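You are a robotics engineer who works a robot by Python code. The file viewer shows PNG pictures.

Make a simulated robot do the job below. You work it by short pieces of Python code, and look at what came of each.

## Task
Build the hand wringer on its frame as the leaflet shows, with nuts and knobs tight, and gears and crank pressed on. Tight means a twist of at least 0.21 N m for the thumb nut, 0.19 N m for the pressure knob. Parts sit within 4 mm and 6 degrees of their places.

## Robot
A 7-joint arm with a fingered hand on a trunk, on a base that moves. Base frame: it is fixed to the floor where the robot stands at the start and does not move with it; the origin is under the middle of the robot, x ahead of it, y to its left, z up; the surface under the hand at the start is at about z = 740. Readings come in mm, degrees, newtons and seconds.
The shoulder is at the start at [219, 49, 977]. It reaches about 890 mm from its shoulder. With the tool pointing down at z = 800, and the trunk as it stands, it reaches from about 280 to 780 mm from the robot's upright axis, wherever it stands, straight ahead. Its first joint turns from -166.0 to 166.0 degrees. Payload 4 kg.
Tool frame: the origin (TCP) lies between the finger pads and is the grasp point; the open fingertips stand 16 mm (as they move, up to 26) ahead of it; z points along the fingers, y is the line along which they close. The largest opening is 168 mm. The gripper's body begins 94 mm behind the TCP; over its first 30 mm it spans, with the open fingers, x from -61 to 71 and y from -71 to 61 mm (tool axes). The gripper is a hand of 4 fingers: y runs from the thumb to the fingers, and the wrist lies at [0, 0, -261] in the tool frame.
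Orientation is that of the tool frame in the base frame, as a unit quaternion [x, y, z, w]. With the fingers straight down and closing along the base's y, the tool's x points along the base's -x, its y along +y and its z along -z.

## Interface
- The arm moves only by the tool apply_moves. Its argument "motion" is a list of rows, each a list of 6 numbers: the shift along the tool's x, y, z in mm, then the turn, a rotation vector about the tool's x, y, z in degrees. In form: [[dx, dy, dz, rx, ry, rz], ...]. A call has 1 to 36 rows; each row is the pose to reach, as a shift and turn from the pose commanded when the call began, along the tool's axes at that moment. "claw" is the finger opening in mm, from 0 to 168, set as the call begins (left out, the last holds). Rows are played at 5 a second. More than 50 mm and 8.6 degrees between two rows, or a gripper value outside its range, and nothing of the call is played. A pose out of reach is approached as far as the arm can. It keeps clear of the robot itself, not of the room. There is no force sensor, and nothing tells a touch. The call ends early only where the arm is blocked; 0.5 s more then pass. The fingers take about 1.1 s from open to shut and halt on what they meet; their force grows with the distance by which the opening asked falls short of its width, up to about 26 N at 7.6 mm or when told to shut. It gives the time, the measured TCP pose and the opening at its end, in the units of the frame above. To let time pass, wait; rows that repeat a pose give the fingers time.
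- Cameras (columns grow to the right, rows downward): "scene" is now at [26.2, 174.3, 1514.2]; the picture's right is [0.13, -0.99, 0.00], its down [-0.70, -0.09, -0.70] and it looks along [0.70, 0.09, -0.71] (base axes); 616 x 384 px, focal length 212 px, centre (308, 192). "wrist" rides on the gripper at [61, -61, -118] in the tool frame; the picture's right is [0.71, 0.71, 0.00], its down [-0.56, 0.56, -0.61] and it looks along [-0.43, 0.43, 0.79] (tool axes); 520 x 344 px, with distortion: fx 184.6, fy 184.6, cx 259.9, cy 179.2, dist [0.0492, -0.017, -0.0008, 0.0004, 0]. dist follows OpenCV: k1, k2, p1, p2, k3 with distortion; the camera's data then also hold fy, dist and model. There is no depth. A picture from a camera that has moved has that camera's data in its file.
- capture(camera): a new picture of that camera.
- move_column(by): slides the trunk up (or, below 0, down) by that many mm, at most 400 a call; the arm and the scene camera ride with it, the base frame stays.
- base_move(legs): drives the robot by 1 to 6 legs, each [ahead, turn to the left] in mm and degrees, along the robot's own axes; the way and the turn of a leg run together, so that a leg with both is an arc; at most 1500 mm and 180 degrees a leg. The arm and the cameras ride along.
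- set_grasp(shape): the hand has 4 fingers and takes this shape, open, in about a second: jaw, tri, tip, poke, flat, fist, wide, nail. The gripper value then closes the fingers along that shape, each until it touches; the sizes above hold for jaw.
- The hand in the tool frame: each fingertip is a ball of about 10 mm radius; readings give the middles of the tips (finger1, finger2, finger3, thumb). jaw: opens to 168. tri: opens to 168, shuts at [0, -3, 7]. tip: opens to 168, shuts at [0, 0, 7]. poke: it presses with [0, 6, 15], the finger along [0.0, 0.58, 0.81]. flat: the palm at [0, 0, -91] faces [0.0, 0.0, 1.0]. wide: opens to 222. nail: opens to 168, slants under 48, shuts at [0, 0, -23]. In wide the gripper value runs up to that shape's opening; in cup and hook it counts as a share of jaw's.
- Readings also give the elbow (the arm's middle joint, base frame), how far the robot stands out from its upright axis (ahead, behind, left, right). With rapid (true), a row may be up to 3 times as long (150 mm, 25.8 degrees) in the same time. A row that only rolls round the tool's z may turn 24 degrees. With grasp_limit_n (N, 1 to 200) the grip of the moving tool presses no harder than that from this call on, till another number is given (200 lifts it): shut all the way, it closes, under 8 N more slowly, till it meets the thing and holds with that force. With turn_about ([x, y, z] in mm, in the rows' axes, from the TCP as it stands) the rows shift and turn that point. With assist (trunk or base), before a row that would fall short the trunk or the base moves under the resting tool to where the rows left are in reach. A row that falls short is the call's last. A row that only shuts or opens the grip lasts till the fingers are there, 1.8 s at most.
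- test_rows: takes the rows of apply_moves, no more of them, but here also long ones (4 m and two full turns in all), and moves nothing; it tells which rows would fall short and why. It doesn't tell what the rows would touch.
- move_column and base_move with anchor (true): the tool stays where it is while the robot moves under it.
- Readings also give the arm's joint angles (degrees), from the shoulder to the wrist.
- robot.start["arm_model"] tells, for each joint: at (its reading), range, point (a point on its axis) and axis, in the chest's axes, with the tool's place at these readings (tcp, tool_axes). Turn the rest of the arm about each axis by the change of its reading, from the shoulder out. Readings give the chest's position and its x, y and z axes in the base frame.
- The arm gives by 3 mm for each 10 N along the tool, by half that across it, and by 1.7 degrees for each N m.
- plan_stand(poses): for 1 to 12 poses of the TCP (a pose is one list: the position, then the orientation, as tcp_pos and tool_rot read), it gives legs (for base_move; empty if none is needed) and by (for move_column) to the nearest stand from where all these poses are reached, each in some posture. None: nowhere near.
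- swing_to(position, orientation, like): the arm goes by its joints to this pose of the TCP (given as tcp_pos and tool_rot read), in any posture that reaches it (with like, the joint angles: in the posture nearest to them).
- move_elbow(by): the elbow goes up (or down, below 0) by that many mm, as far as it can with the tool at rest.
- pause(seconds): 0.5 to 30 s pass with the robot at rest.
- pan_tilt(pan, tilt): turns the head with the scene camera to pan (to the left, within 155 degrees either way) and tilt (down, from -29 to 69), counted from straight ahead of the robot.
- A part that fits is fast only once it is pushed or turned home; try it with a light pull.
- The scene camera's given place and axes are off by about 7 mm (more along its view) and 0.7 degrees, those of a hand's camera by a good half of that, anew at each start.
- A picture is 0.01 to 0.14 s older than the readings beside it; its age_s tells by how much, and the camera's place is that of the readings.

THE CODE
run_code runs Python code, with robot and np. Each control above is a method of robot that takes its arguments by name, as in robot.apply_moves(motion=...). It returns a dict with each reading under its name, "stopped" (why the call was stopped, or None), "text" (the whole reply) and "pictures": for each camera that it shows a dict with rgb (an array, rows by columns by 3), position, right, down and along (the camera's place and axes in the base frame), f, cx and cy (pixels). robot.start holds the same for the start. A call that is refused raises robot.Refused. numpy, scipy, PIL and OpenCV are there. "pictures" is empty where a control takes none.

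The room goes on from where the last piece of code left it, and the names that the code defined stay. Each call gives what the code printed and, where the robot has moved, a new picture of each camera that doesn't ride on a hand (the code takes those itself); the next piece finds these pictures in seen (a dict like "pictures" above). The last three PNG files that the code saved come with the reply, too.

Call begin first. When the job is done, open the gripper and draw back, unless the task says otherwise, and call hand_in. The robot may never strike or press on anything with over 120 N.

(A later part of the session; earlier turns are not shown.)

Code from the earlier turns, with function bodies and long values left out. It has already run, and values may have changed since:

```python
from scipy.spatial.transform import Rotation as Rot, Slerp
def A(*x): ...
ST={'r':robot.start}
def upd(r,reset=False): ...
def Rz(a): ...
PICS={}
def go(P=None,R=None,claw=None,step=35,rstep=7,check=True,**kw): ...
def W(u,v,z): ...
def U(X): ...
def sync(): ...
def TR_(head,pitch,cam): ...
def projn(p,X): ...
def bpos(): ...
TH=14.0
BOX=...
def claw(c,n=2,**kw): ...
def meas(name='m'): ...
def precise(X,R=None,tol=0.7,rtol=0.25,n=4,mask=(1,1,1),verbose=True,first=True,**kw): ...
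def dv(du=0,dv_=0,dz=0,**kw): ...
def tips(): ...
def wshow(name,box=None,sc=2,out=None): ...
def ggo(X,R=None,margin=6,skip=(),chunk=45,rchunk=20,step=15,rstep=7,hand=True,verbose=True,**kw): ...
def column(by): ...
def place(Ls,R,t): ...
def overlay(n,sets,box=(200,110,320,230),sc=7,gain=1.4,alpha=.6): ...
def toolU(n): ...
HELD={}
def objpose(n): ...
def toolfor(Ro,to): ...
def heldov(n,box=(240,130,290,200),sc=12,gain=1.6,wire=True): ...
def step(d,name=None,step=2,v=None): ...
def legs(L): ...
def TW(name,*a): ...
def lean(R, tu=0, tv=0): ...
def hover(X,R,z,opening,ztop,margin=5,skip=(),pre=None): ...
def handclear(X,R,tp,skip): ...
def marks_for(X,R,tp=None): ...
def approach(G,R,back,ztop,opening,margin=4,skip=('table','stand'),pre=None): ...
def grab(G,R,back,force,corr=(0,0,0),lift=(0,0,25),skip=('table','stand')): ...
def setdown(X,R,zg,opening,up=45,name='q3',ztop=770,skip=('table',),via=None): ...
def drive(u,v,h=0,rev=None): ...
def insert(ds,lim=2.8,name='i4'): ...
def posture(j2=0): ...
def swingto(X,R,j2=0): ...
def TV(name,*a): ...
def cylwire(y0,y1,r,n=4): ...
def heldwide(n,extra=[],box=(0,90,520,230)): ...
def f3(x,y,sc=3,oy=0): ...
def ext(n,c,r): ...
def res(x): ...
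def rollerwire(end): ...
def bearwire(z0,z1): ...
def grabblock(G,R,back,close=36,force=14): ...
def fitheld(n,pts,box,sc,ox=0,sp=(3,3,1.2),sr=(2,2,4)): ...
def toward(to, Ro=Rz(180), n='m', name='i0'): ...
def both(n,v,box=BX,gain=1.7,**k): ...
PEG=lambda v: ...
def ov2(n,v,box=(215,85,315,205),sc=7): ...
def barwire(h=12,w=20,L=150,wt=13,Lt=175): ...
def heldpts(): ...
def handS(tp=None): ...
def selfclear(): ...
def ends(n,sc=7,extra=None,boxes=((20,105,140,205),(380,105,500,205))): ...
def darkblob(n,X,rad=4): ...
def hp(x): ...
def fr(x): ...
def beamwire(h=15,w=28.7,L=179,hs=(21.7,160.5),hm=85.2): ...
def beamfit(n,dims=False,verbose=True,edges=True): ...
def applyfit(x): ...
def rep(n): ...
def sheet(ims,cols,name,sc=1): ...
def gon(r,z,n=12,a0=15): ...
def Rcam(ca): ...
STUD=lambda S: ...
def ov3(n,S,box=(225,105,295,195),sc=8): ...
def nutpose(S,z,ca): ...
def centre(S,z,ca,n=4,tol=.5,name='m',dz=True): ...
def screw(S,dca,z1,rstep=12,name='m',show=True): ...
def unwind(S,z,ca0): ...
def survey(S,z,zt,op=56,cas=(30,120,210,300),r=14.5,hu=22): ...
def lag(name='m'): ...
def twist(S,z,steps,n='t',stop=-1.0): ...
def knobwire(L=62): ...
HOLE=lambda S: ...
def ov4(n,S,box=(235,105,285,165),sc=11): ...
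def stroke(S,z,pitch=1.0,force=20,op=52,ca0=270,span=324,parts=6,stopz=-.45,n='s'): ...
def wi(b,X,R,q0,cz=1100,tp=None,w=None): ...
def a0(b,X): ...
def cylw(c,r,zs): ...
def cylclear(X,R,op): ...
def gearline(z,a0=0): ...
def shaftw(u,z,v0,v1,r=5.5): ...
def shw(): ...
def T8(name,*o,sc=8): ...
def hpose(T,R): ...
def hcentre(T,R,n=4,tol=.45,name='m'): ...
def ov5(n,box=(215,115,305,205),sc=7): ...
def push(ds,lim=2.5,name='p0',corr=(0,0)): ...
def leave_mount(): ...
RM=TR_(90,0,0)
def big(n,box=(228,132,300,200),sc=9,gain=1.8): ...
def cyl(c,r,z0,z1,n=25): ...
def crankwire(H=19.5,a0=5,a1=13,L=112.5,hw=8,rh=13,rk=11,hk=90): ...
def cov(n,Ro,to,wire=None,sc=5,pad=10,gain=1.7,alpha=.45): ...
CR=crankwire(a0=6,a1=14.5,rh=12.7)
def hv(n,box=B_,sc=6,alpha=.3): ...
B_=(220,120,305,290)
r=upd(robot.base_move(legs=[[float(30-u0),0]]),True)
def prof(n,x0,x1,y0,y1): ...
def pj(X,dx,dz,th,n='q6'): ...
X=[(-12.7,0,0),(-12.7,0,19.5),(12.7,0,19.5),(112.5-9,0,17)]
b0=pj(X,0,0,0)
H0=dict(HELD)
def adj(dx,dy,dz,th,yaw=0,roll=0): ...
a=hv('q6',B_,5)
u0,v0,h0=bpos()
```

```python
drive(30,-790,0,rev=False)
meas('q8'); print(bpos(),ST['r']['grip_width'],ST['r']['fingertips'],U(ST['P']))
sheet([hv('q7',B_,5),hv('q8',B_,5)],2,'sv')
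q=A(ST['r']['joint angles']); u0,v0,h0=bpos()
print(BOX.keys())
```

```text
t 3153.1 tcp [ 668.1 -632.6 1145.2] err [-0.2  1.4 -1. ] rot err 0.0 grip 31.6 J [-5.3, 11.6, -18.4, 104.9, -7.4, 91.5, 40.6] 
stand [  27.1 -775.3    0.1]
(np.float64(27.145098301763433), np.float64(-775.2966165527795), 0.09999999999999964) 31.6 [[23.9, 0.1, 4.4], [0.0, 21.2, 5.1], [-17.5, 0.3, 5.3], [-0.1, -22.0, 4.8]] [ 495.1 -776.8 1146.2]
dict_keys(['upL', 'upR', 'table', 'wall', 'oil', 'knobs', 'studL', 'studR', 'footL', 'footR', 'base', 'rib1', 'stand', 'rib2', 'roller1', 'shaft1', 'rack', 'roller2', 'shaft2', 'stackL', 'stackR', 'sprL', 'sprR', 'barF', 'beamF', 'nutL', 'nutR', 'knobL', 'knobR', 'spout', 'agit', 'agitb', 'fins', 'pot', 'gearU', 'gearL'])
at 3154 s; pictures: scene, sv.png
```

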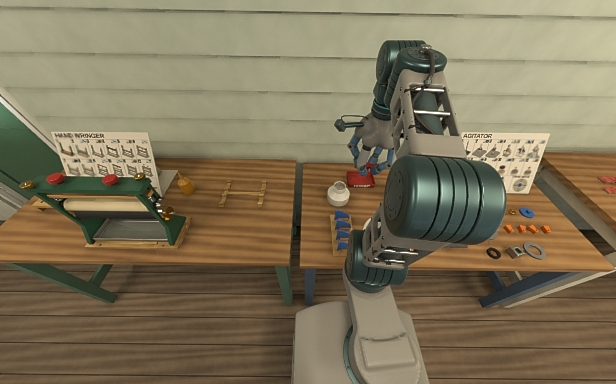

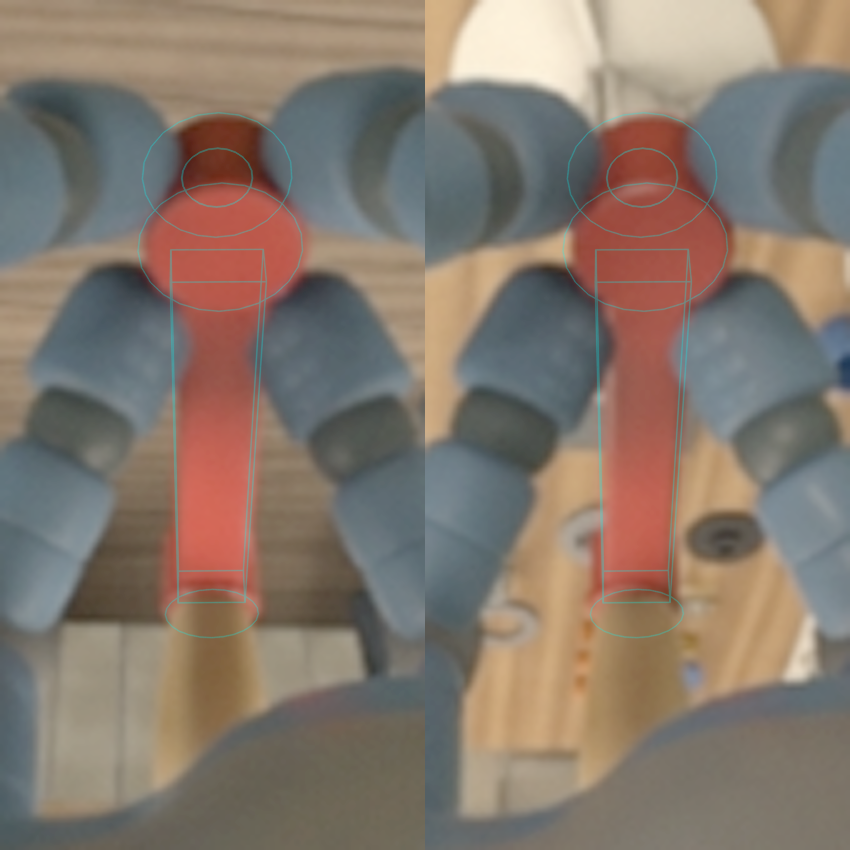

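```python
adj(2.3,0,.7,4,yaw=-.3)
ggo((485,-470,1085),TR_(35,80,90),rstep=5,step=15,chunk=80); print(selfclear())
ggo((490,-460,1075),TR_(38,75,20),rstep=5); print(selfclear())
column(-140)
ggo((510,-360,934),TR_(62,40,0),rstep=5,step=12); print(selfclear())
RO=np.array([[0,0,-1],[1,0,0],[0,-1,0]],float).T
X,RK=toolfor(RO,(505.2,-215,900)); print(X,U(RK[:,2]*100))
ggo(X,RK,rstep=5,step=12); print(selfclear())
meas('q9'); print(ST['r']['grip_width'],ST['r']['fingertips'])
EL2=A((505.4,-116.3,891.1))
def shw2(): 
    a=np.linspace(0,2*np.pi,25)
    return [np.c_[EL2[0]+r*np.cos(a),np.full(25,v),EL2[2]+r*np.sin(a)] for r,v in((6,EL2[1]),(6,-99),(25,-99))]+[np.c_[EL2[0]+1.2+6*np.cos(a),np.full(25,-99.5),EL2[2]+46.6+6*np.sin(a)]]
def ov6(n,box=(215,95,305,205),sc=6,alpha=.35):
    Ro,to=objpose(n); return overlay(n,[(place(HELD['wire'],Ro,to),(0,255,255)),(shw2(),(255,0,255))],box=box,sc=sc,gain=1.5,alpha=alpha)
sheet([hv('q9',B_,5),ov6('q9',box=(215,60,305,190),sc=6.5)],2,'sv')
```

```text
clear [('fins', (155, 'link1', 0)), ('agitb', (182, 'link1', 0)), ('table', (189, 'link1', 0)), ('agit', (262, 'link1', 0))] q [-32. -10.  -7. 107.   3.  70.  49.] ikerr 0.0
[(168, 'j6'), (183, 'fore'), (249, 'shoulder')]
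clear [('fins', (162, 'link1', 0)), ('table', (193, 'chest', 0)), ('agitb', (193, 'chest', 0)), ('agit', (263, 'chest', 0))] q [-38.  -0. -10. 113.   0.  61. 115.] ikerr 0.0
[(157, 'shoulder'), (170, 'fore'), (171, 'upper')]
t 3170.0 tcp [ 587.3 -326.9  935.1] err [-0.2  0.4 -0.1] rot err 0.2 grip 31.0 J [-36.7, -2.0, -9.7, 113.5, 0.5, 61.0, 115.1] 
chest 955.4 [-437.0, 153.0]
clear [('table', (98, 'link1', 0)), ('fins', (119, 'link1', 0)), ('agitb', (163, 'link1', 0)), ('rack', (178, 'held', 0))] q [-30.  -3. -12. 134. -22.  11. 120.] ikerr 0.0
[(181, 'j6'), (223, 'fore'), (243, 'link1')]
[ 504.4 -232.2  891.8] [ 0.7 99.8 -6.5]
clear [('table', (37, 'held', 0)), ('shaft1', (98, 'held', 0)), ('fins', (100, 'link1', 0)), ('shaft2', (115, 'held', 0))] q [-16. -14.  47. 110. -73. -26.  73.] ikerr 0.0
[(169, 'j6'), (243, 'fore'), (345, 'upper')]
32.1 [[23.9, 0.1, 4.4], [0.4, 19.8, 5.3], [-17.5, 0.3, 5.3], [-0.1, -22.0, 4.8]]
at 3178 s; pictures: scene, sv.png
```

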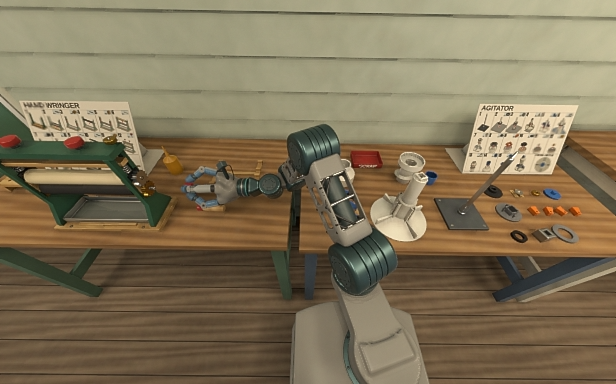

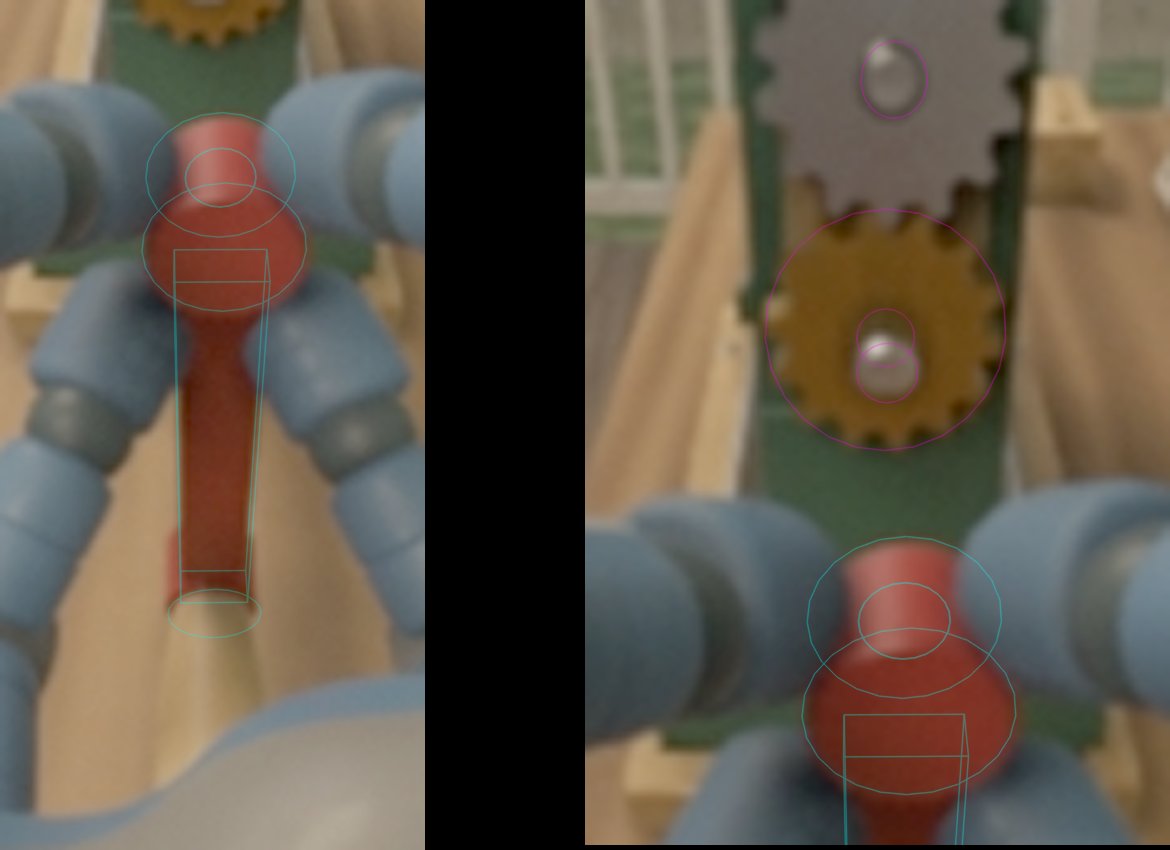

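```python
X,RK=toolfor(RO,(505.4,-160,888)); ggo(X,RK,step=10); meas('q10'); print(ST['r']['grip_width'],ST['r']['fingertips'])
sheet([big(n,box=(245,132,283,190),sc=9,gain=1.5) for n in ('q1','q9','q10')]+[ov6('q10',box=(235,95,292,160),sc=8)]+[big(n,box=(245,215,283,273),sc=9,gain=1.5) for n in ('q1','q9','q10')],4,'sv')
```

```text
clear [('table', (24, 'held', 0)), ('shaft1', (42, 'held', 0)), ('gearL', (60, 'held', 0)), ('gearU', (61, 'held', 0))] q [-23. -12.  51. 100. -68. -29.  80.] ikerr 0.0
32.0 [[23.9, 0.1, 4.4], [0.4, 19.8, 5.3], [-17.5, 0.3, 5.3], [-0.1, -22.0, 4.8]]
at 3181 s; pictures: scene, sv.png
```

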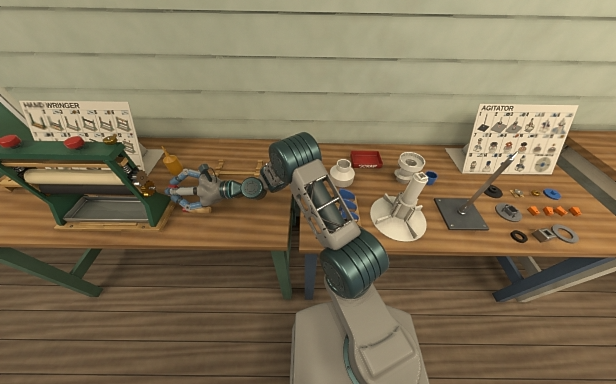

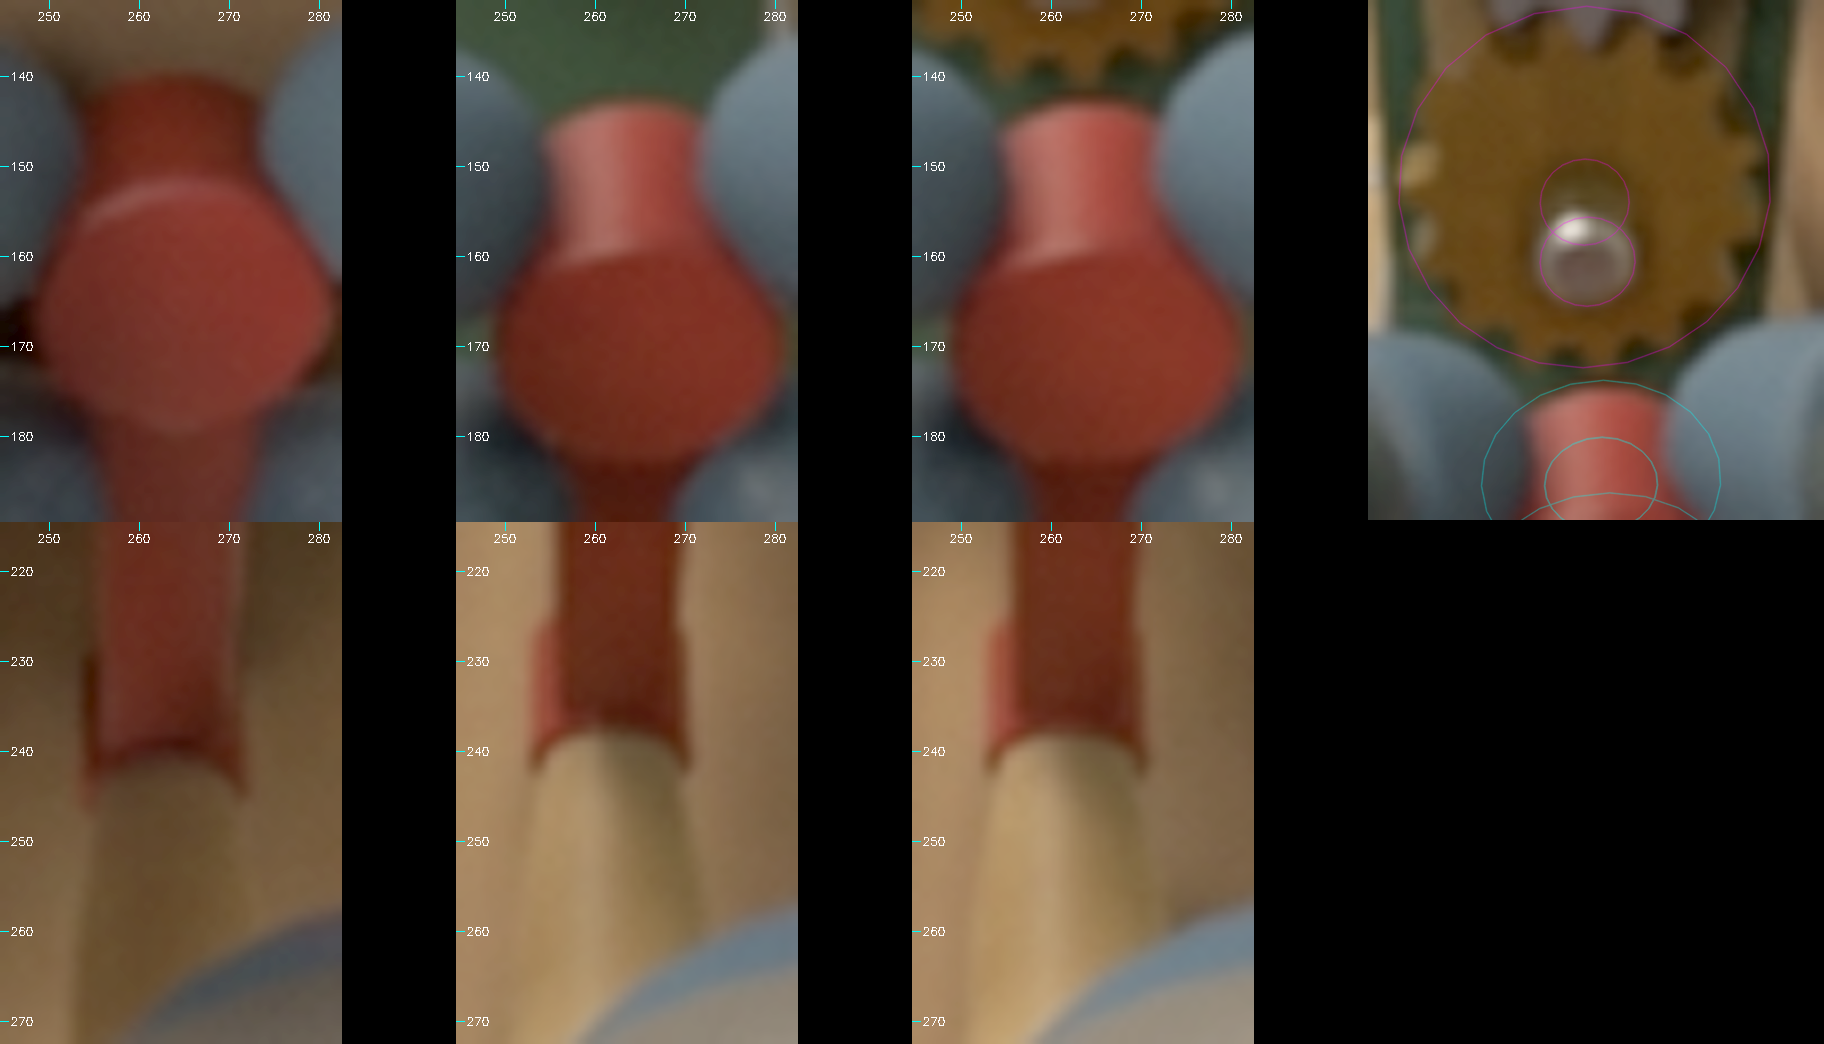

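```python
adj(3.2,0,.3,4.3,yaw=-.45); EL2[0]=505.0
T_=A((505.0,-122,891.1)); X,RK=toolfor(RO,T_); ggo(X,RK,margin=2,step=6); hcentre(T_,RK,name='p2',tol=.35); a=ov6('p2',box=(220,100,305,200))
ok=push([2,2,2,1.5,1.5,1.5],lim=2.4,name='p3'); b=ov6('p3',box=(220,100,305,200))
sheet([a,b],2,'sv')
```

```text
clear [('shaft1', (4, 'held', 0)), ('gearL', (22, 'held', 0)), ('gearU', (23, 'held', 0)), ('table', (28, 'held', 0))] q [-28. -10.  52.  94. -63. -28.  87.] ikerr 0.0
obj [ 504.9 -121.2  892.1] tilt [0.14, -0.21, -0.01] iters 3 cmd off [-0.8 -0.   0.6]
obj [ 504.9 -120.5  890.7] meas-cmd [ 0.8 -0.5 -1.1] rot [0.05, -0.13, -0.01] grip 32.2
obj [ 505.7 -117.7  890.2] meas-cmd [ 1.5  0.3 -1.6] rot [0.12, -0.16, -0.04] grip 32.2
obj [ 504.5 -113.7  891.1] meas-cmd [ 0.4  2.4 -0.7] rot [0.11, -0.14, -0.05] grip 32.3
obj [ 504.7 -113.4  891.2] meas-cmd [ 0.5  1.1 -0.5] rot [0.09, -0.13, -0.0] grip 31.5
obj [ 505.  -111.9  890.4] meas-cmd [ 0.8  1.1 -1.3] rot [0.02, -0.17, -0.05] grip 31.4
obj [ 505.6 -110.9  890.5] meas-cmd [ 1.5  0.6 -1.2] rot [0.05, -0.2, -0.02] grip 31.4
at 3195 s; pictures: scene, sv.png
```

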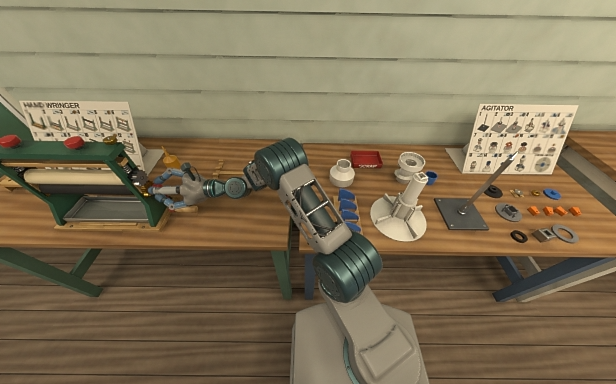

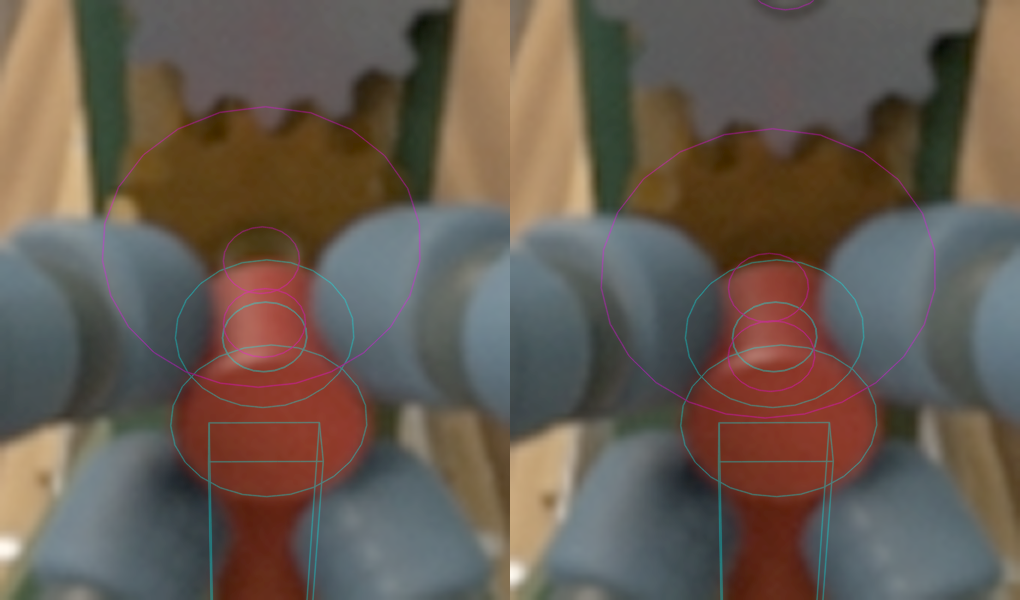

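```python
ok=push([2,2,2,2,2,1.5,1.5,1.5,1.5],lim=4,name='p4',corr=(.7,-.7)); b=ov6('p4',box=(220,100,305,200))
print(ST['r']['fingertips'])
sheet([b,hv('p4',B_,5)],2,'sv')
```

```text
obj [ 505.6 -110.9  890.5] meas-cmd [ 0.8 -1.4 -0.5] rot [0.05, -0.2, -0.02] grip 31.5
obj [ 505.4 -108.3  890.8] meas-cmd [ 0.5 -0.8 -0.2] rot [0.04, -0.26, -0.02] grip 31.5
obj [ 505.4 -106.5  890.7] meas-cmd [ 0.6 -0.9 -0.3] rot [0.03, -0.27, -0.02] grip 32.1
obj [ 505.1 -105.   890.4] meas-cmd [ 0.3 -1.5 -0.6] rot [-0.0, -0.27, -0.04] grip 31.8
obj [ 503.8 -102.6  891.2] meas-cmd [-1.  -1.1  0.2] rot [0.01, -0.21, -0.08] grip 32.1
obj [ 505.1 -100.1  891. ] meas-cmd [ 0.3 -0.1 -0.1] rot [0.11, -0.23, -0.04] grip 32.2
obj [504.5 -98.9 891.2] meas-cmd [-0.3 -0.4  0.2] rot [0.02, -0.21, -0.03] grip 32.5
obj [504.4 -96.8 890.4] meas-cmd [-0.5  0.2 -0.6] rot [0.04, -0.16, -0.03] grip 32.7
obj [504.6 -96.7 890.5] meas-cmd [-0.3 -1.2 -0.5] rot [0.07, -0.16, -0.02] grip 32.5
[[23.4, -0.5, 5.0], [0.4, 19.8, 5.3], [-17.5, 0.3, 5.3], [0.7, -22.3, 4.3]]
at 3207 s; pictures: scene, sv.png
```

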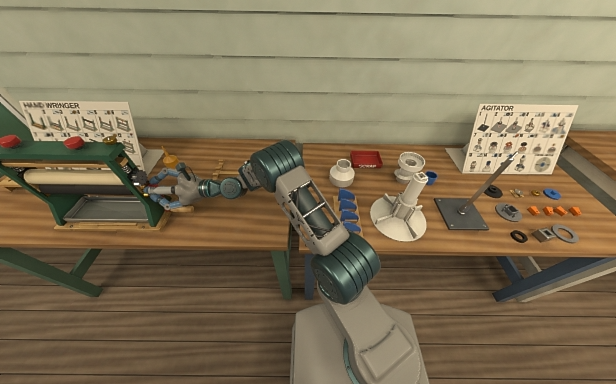

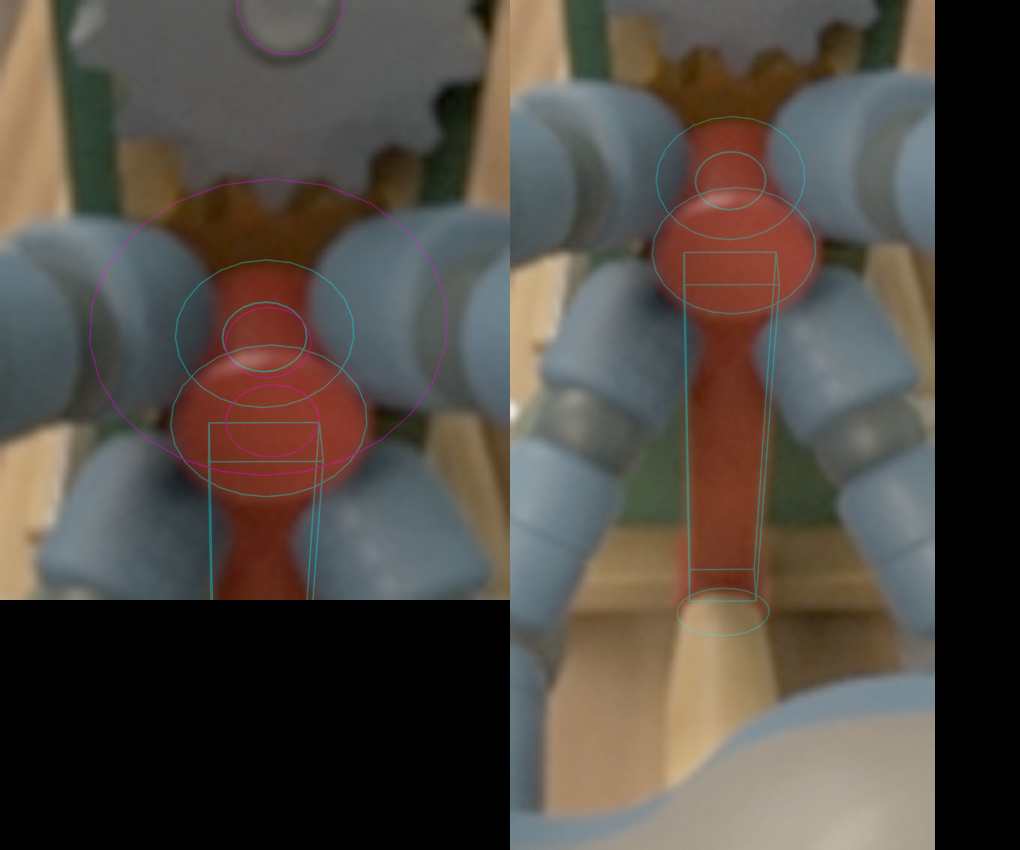

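```python
ok=push([1.5,1.5,1.5,1.5,1.5,1.5],lim=7,name='p5'); b=ov6('p5',box=(220,100,305,200))
print(ST['r']['fingertips'])
sheet([b,hv('p5',B_,5)],2,'sv')
```

```text
obj [505.1 -97.4 890.5] meas-cmd [ 0.3 -3.4 -0.6] rot [0.26, -0.17, 0.07] grip 32.5
obj [505.2 -97.4 890.6] meas-cmd [ 0.4 -4.8 -0.5] rot [0.16, -0.15, 0.05] grip 32.4
obj [505.3 -97.3 890.6] meas-cmd [ 0.5 -6.2 -0.4] rot [0.28, -0.12, 0.06] grip 32.8
obj [506.4 -96.9 891.5] meas-cmd [ 1.6 -7.4  0.4] rot [0.38, -0.07, 0.01] grip 32.8
resistance 25 N
[[23.2, 0.4, 4.0], [0.4, 19.8, 5.3], [-17.5, 0.3, 5.3], [0.0, -20.8, 4.4]]
at 3212 s; pictures: scene, sv.png
```

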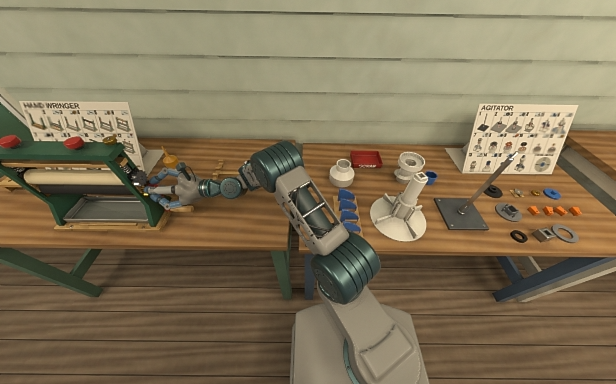

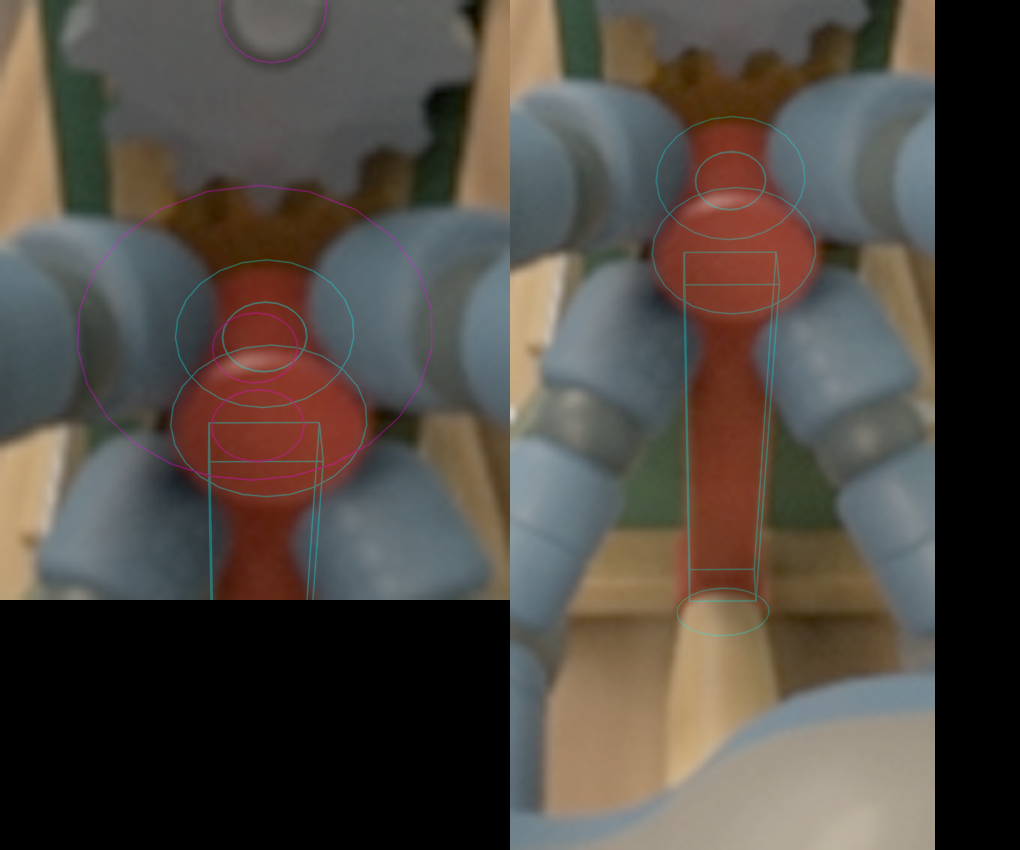

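```python
push([-4,-3,-1.5,-1.2,-1.2],lim=99,name='p6'); print(ST['r']['fingertips'])
sheet([ov6('p5',box=(220,100,305,200),alpha=0),ov6('p6',box=(220,100,305,200),alpha=0)],2,'sv')
```

```text
obj [506.  -97.4 891.6] meas-cmd [ 1.2 -3.9  0.5] rot [0.21, -0.14, 0.02] grip 32.6
obj [506.  -98.1 891.3] meas-cmd [ 1.1 -1.6  0.3] rot [0.06, -0.05, -0.06] grip 31.3
obj [506.1 -97.6 891.1] meas-cmd [1.3 0.4 0.1] rot [-0.0, -0.15, 0.05] grip 31.8
obj [506.  -99.  890.6] meas-cmd [ 1.2  0.2 -0.5] rot [0.1, -0.15, 0.02] grip 32.3
obj [ 505.9 -100.6  890.4] meas-cmd [ 1.1 -0.2 -0.6] rot [0.06, -0.22, -0.03] grip 32.4
[[23.3, 0.1, 4.8], [0.4, 19.8, 5.3], [-17.5, 0.3, 5.3], [0.5, -21.8, 3.3]]
at 3219 s; pictures: scene, sv.png
```

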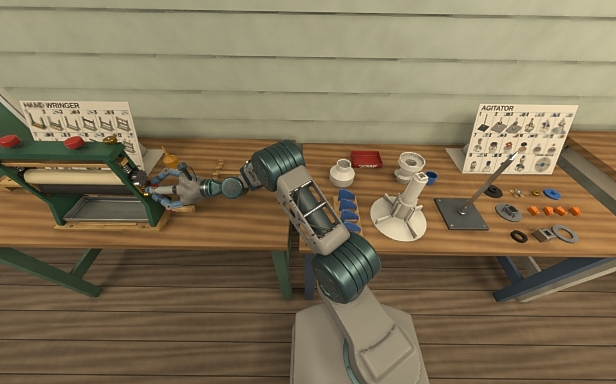

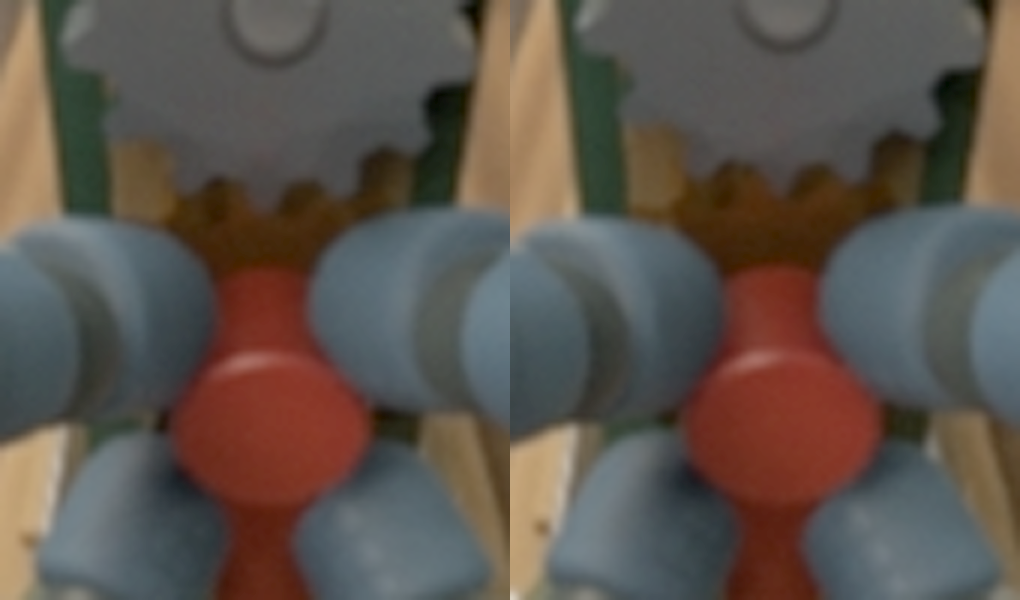

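```python
ok=push([2,2,1.5],lim=2,name='p6')
CRP=objpose('p6'); claw(50,n=5); HELD.clear(); meas('p7')
a=overlay('p7',[(place(CR,*CRP),(0,255,255))],box=B_,sc=5,gain=1.7,alpha=.3)
dv(0,-12,0,step=4,quiet=True,check=False); dv(0,-28,0,step=7,quiet=True,check=False); meas('p8')
b=overlay('p8',[(place(CR,*CRP),(0,255,255))],box=(220,100,305,270),sc=5,gain=1.7,alpha=.3)
print(U(ST['P']),CRP)
sheet([a,b],2,'sv')
```

```text
obj [504.7 -97.3 891.3] meas-cmd [-0.2  1.1  0.3] rot [0.0, -0.13, -0.05] grip 31.7
obj [505.1 -98.  890.6] meas-cmd [ 0.2 -1.5 -0.4] rot [0.03, -0.22, -0.07] grip 32.3
obj [505.4 -97.8 890.7] meas-cmd [ 0.5 -2.8 -0.3] rot [0.09, -0.2, -0.07] grip 32.6
resistance 9 N
[ 504.1 -152.5  883.7] (array([[ 0.,  1., -0.],
       [ 0., -0., -1.],
       [-1.,  0., -0.]]), array([505.4, -97.8, 890.7]))
at 3228 s; pictures: scene, sv.png
```

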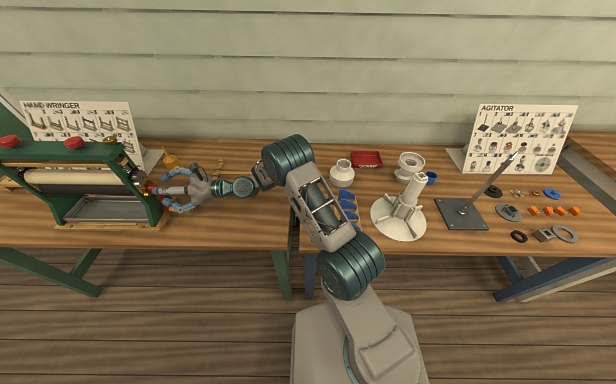

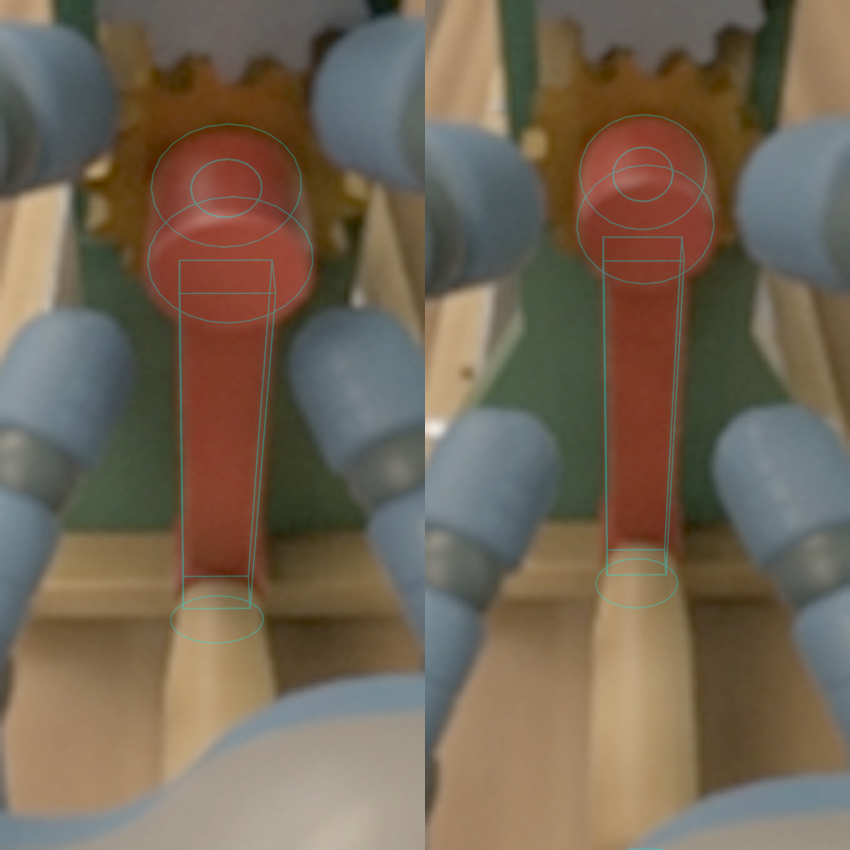

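```python
go(W(505.2,-153,890.8),RM,quiet=True,step=5,rstep=3); claw(0,n=5,grasp_limit_n=200)
Pm,Rm=precise((505.3,-146,890.8),RM,n=3,tol=.5,step=4); print(ST['r']['fingertips'])
ok=push([4,3,2,2,2,2,2,2,2,2,2,2,2,2],lim=13,name='p9')
print(ST['r']['fingertips'])
sheet([overlay('p9',[(place(CR,*CRP),(0,255,255))],box=(220,100,305,270),sc=5,gain=1.7,alpha=.3)],1,'sv')
```

```text
at [ 505.3 -145.8  890.8] err [0.  0.2 0. ] rot [-0.03, -0.03, -0.2] iters 1 cmd off [-1.4 -0.  -0.2]
[[8.8, 0.7, 7.3], [-0.2, 10.4, 7.1], [-8.4, 0.1, 6.8], [0.4, -8.8, 7.8]]
tcp [ 503.5 -142.1  889.9] meas-cmd [-0.4 -0.1 -0.7] rot [-0.06, -0.06, -0.24] grip 0.0
tcp [ 504.9 -139.8  891.9] meas-cmd [ 1.  -0.8  1.3] rot [-0.09, -0.05, -0.28] grip 0.0
tcp [ 505.3 -138.   890.2] meas-cmd [ 1.4 -0.9 -0.3] rot [0.05, -0.05, -0.28] grip 0.0
tcp [ 504.1 -136.5  891.2] meas-cmd [ 0.2 -1.4  0.7] rot [0.14, -0.05, -0.3] grip 0.0
tcp [ 504.  -136.5  891. ] meas-cmd [ 0.1 -3.5  0.4] rot [0.14, -0.09, -0.24] grip 0.0
tcp [ 504.5 -136.1  891.5] meas-cmd [ 0.6 -5.1  1. ] rot [0.07, 0.04, -0.34] grip 0.0
tcp [ 505.2 -136.9  890.1] meas-cmd [ 1.2 -7.8 -0.5] rot [0.04, 0.11, -0.4] grip 0.0
tcp [ 505.4 -136.9  890.8] meas-cmd [ 1.5 -9.9  0.3] rot [-0.0, 0.1, -0.48] grip 0.0
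tcp [ 505.6 -136.8  890.9] meas-cmd [  1.7 -11.8   0.4] rot [-0.04, 0.19, -0.35] grip 0.0
tcp [ 506.  -136.8  891.5] meas-cmd [  2.1 -13.7   1. ] rot [-0.07, 0.2, -0.28] grip 0.0
resistance 46 N
[[7.7, 0.5, 7.7], [0.2, 12.5, 6.7], [-9.0, -0.5, 6.9], [0.1, -10.5, 8.4]]
at 3246 s; pictures: scene, sv.png
```

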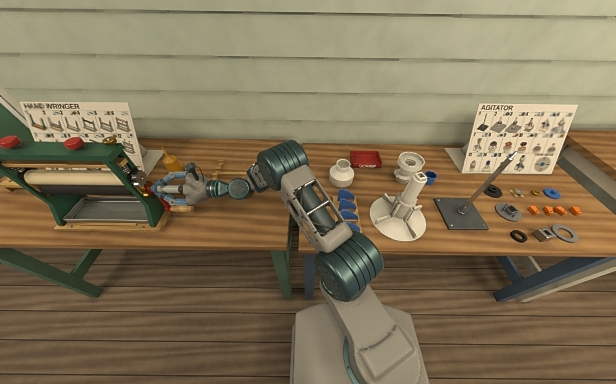

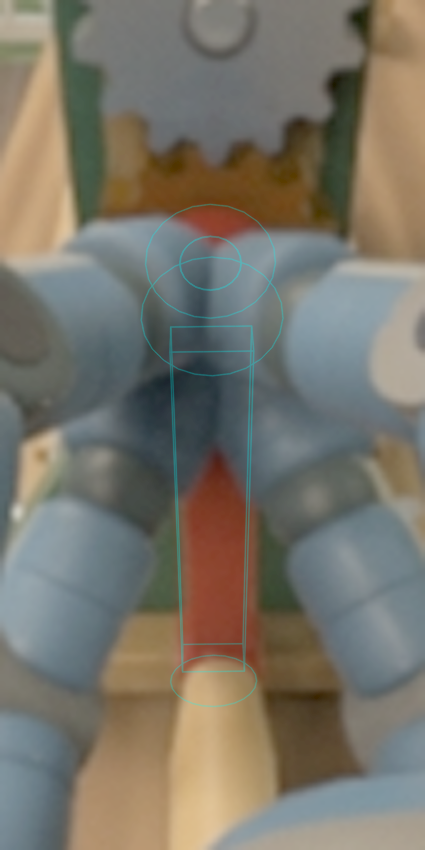

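```python
dv(0,-16,0,step=4,quiet=True,check=False); dv(0,-16,0,step=7,quiet=True,check=False); claw(70,n=4)
RK=toolfor.__globals__['RK']
go(W(504.5,-153,884),RK,quiet=True,step=5,rstep=3); meas('p10')
CRH=(RO,A((505.2,-99.3,890.9)))
a=overlay('p10',[(place(CR,*CRH),(0,255,255))],box=(220,100,305,270),sc=5,gain=1.7,alpha=.3)
b=overlay('p8',[(place(CR,*CRH),(0,255,255))],box=(220,100,305,270),sc=5,gain=1.7,alpha=.3)
sheet([b,a],2,'sv')
```

```text
at 3252 s; pictures: scene, sv.png
```

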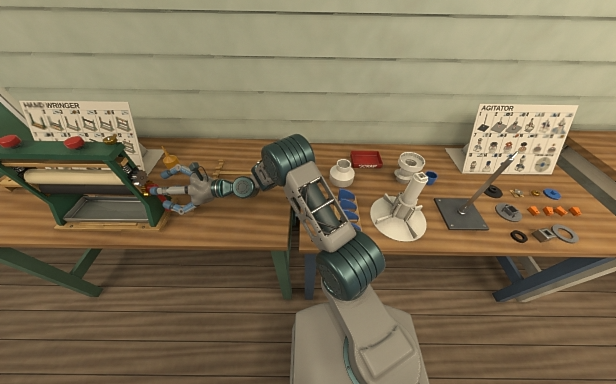

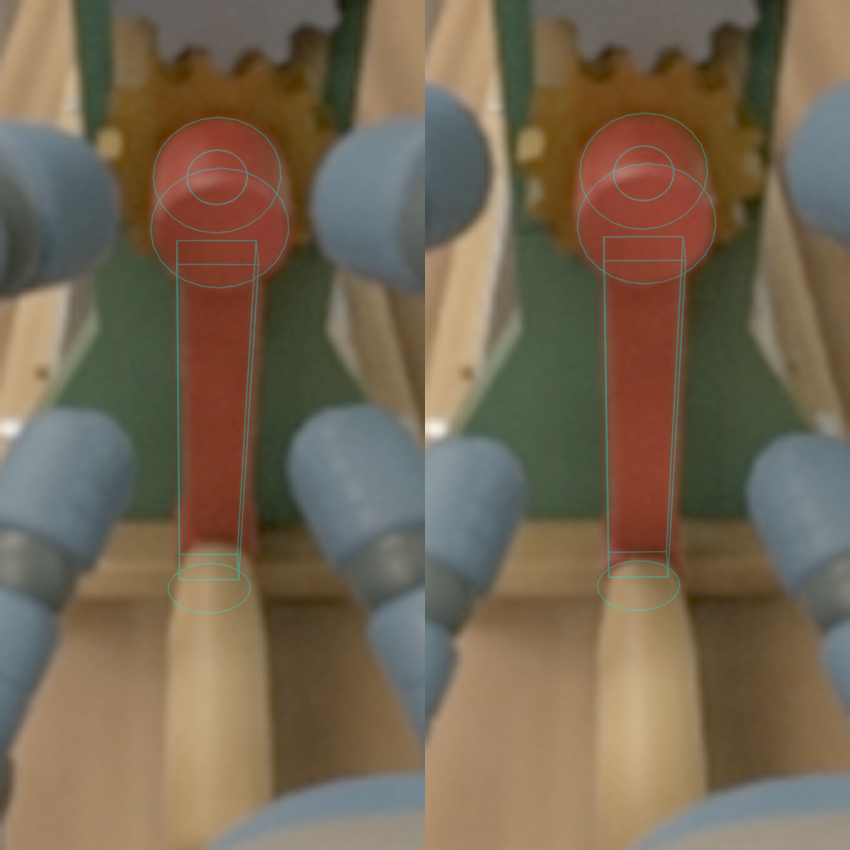

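```python
claw(48,n=4)
Pm,Rm=precise((505.2,-140,883.5),RM,n=3,tol=.5,step=5,rstep=3)
ok=push([7,6,4,3,2.5],lim=2.2,name='p11'); print(tips())
r=claw(0,n=5,grasp_limit_n=18); print(r['grip_width'],r['fingertips'])
Pm,Rm=meas('p11'); print(U(Pm),U(Pm-ST['P']))
push([-1.2,-1.2,-1.2],lim=99,name='p12'); print(ST['r']['fingertips'])
sheet([big(n,box=(220,100,305,200),sc=6,gain=1.5) for n in('p11','p12')],2,'sv')
```

```text
at [ 505.3 -140.8  883.7] err [ 0.1 -0.8  0.2] rot [0.12, 0.06, -0.07] iters 2 cmd off [-0.2 -0.4 -0.5]
tcp [ 504.4 -133.9  884.4] meas-cmd [-0.6 -0.5  1.4] rot [0.24, 0.02, -0.09] grip 48.6
tcp [ 503.3 -127.6  882.9] meas-cmd [-1.7 -0.2 -0.1] rot [0.26, 0.01, -0.07] grip 48.6
tcp [ 503.9 -124.   884.1] meas-cmd [-1.1 -0.6  1.1] rot [0.22, 0.05, -0.06] grip 48.6
tcp [ 503.6 -121.3  882.5] meas-cmd [-1.4 -0.9 -0.4] rot [0.26, 0.02, -0.11] grip 48.6
tcp [ 504.  -118.   883.2] meas-cmd [-1.  -0.1  0.2] rot [0.24, -0.0, -0.06] grip 48.6
[[ 526.7 -112.5  907.3]
 [ 527.2 -110.5  860.8]
 [ 479.6 -112.4  859.9]
 [ 479.5 -112.6  906.2]]
28.5 [[24.0, 0.5, 6.4], [-0.4, 24.4, 6.0], [-18.5, -0.7, 4.5], [0.3, -21.3, 5.3]]
[ 504.2 -117.2  883.8] [-0.8  0.7  0.8]
tcp [ 504.3 -117.3  883.8] meas-cmd [-0.8  1.8  0.8] rot [0.31, -0.09, -0.11] grip 28.4
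tcp [ 504.3 -117.4  883.9] meas-cmd [-0.8  2.9  0.9] rot [0.27, -0.09, -0.1] grip 28.4
tcp [ 504.4 -117.6  884.4] meas-cmd [-0.6  4.   1.5] rot [0.13, 0.03, -0.03] grip 28.7
[[24.0, 0.5, 6.4], [0.0, 22.9, 6.6], [-17.9, 0.5, 5.8], [0.3, -21.3, 5.3]]
at 3270 s; pictures: scene, sv.png
```

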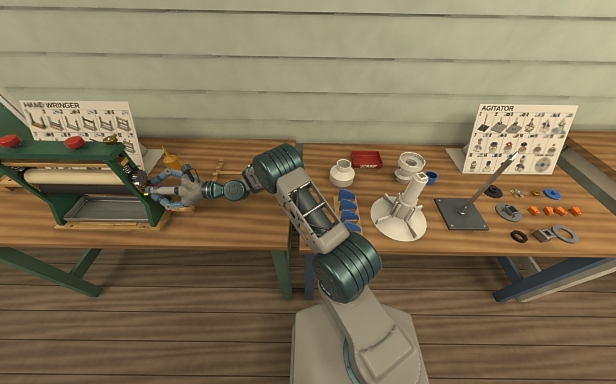

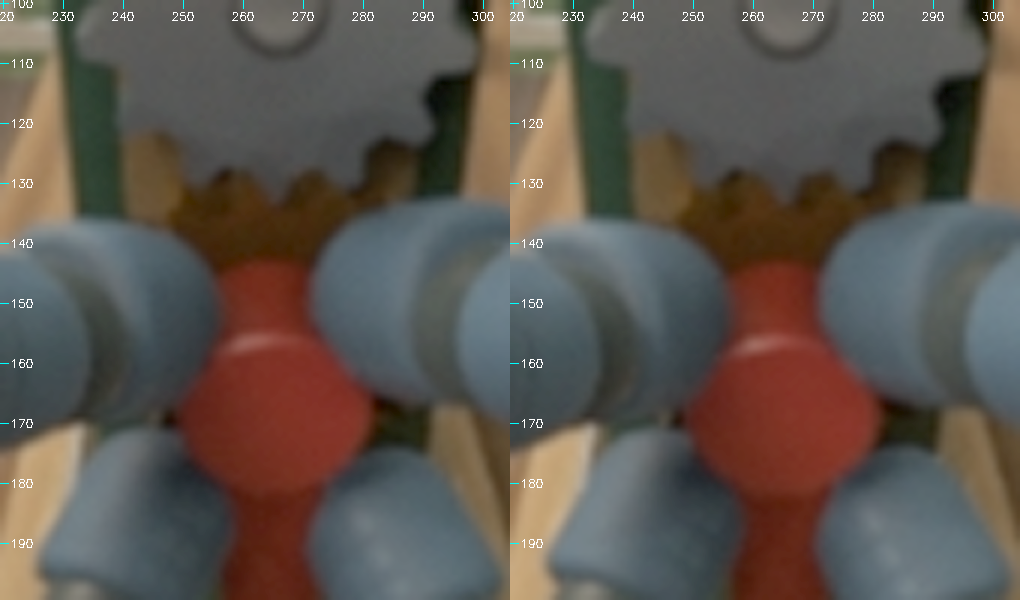

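```python
dv(0,3.2,0,step=2,quiet=True,check=False); claw(52,n=5)
dv(0,-14,0,step=4,quiet=True,check=False); dv(0,-36,0,step=9,quiet=True,check=False); claw(80,n=3)
BOX['crankM']=((491,-121,766),(519,-99,905)); BOX['handleM']=((492,-192,765),(519,-99,792))
ggo((506,-230,915),RM,margin=8,step=15); meas('z0')
a=overlay('z0',[(place(CR,*CRH),(0,255,255))],box=(200,20,330,260),sc=4,gain=1.7,alpha=.25)
sheet([a],1,'sv'); wshow('z0',sc=2.4)
```

```text
clear [('table', (80, 'link1', 0)), ('handleM', (86, 'tip', 0)), ('crankM', (96, 'tip', 0)), ('fins', (100, 'link1', 0))] q [-16. -14.  47. 109. -76. -28.  72.] ikerr 0.0
at 3279 s; pictures: scene, sv.png, z0.png
```

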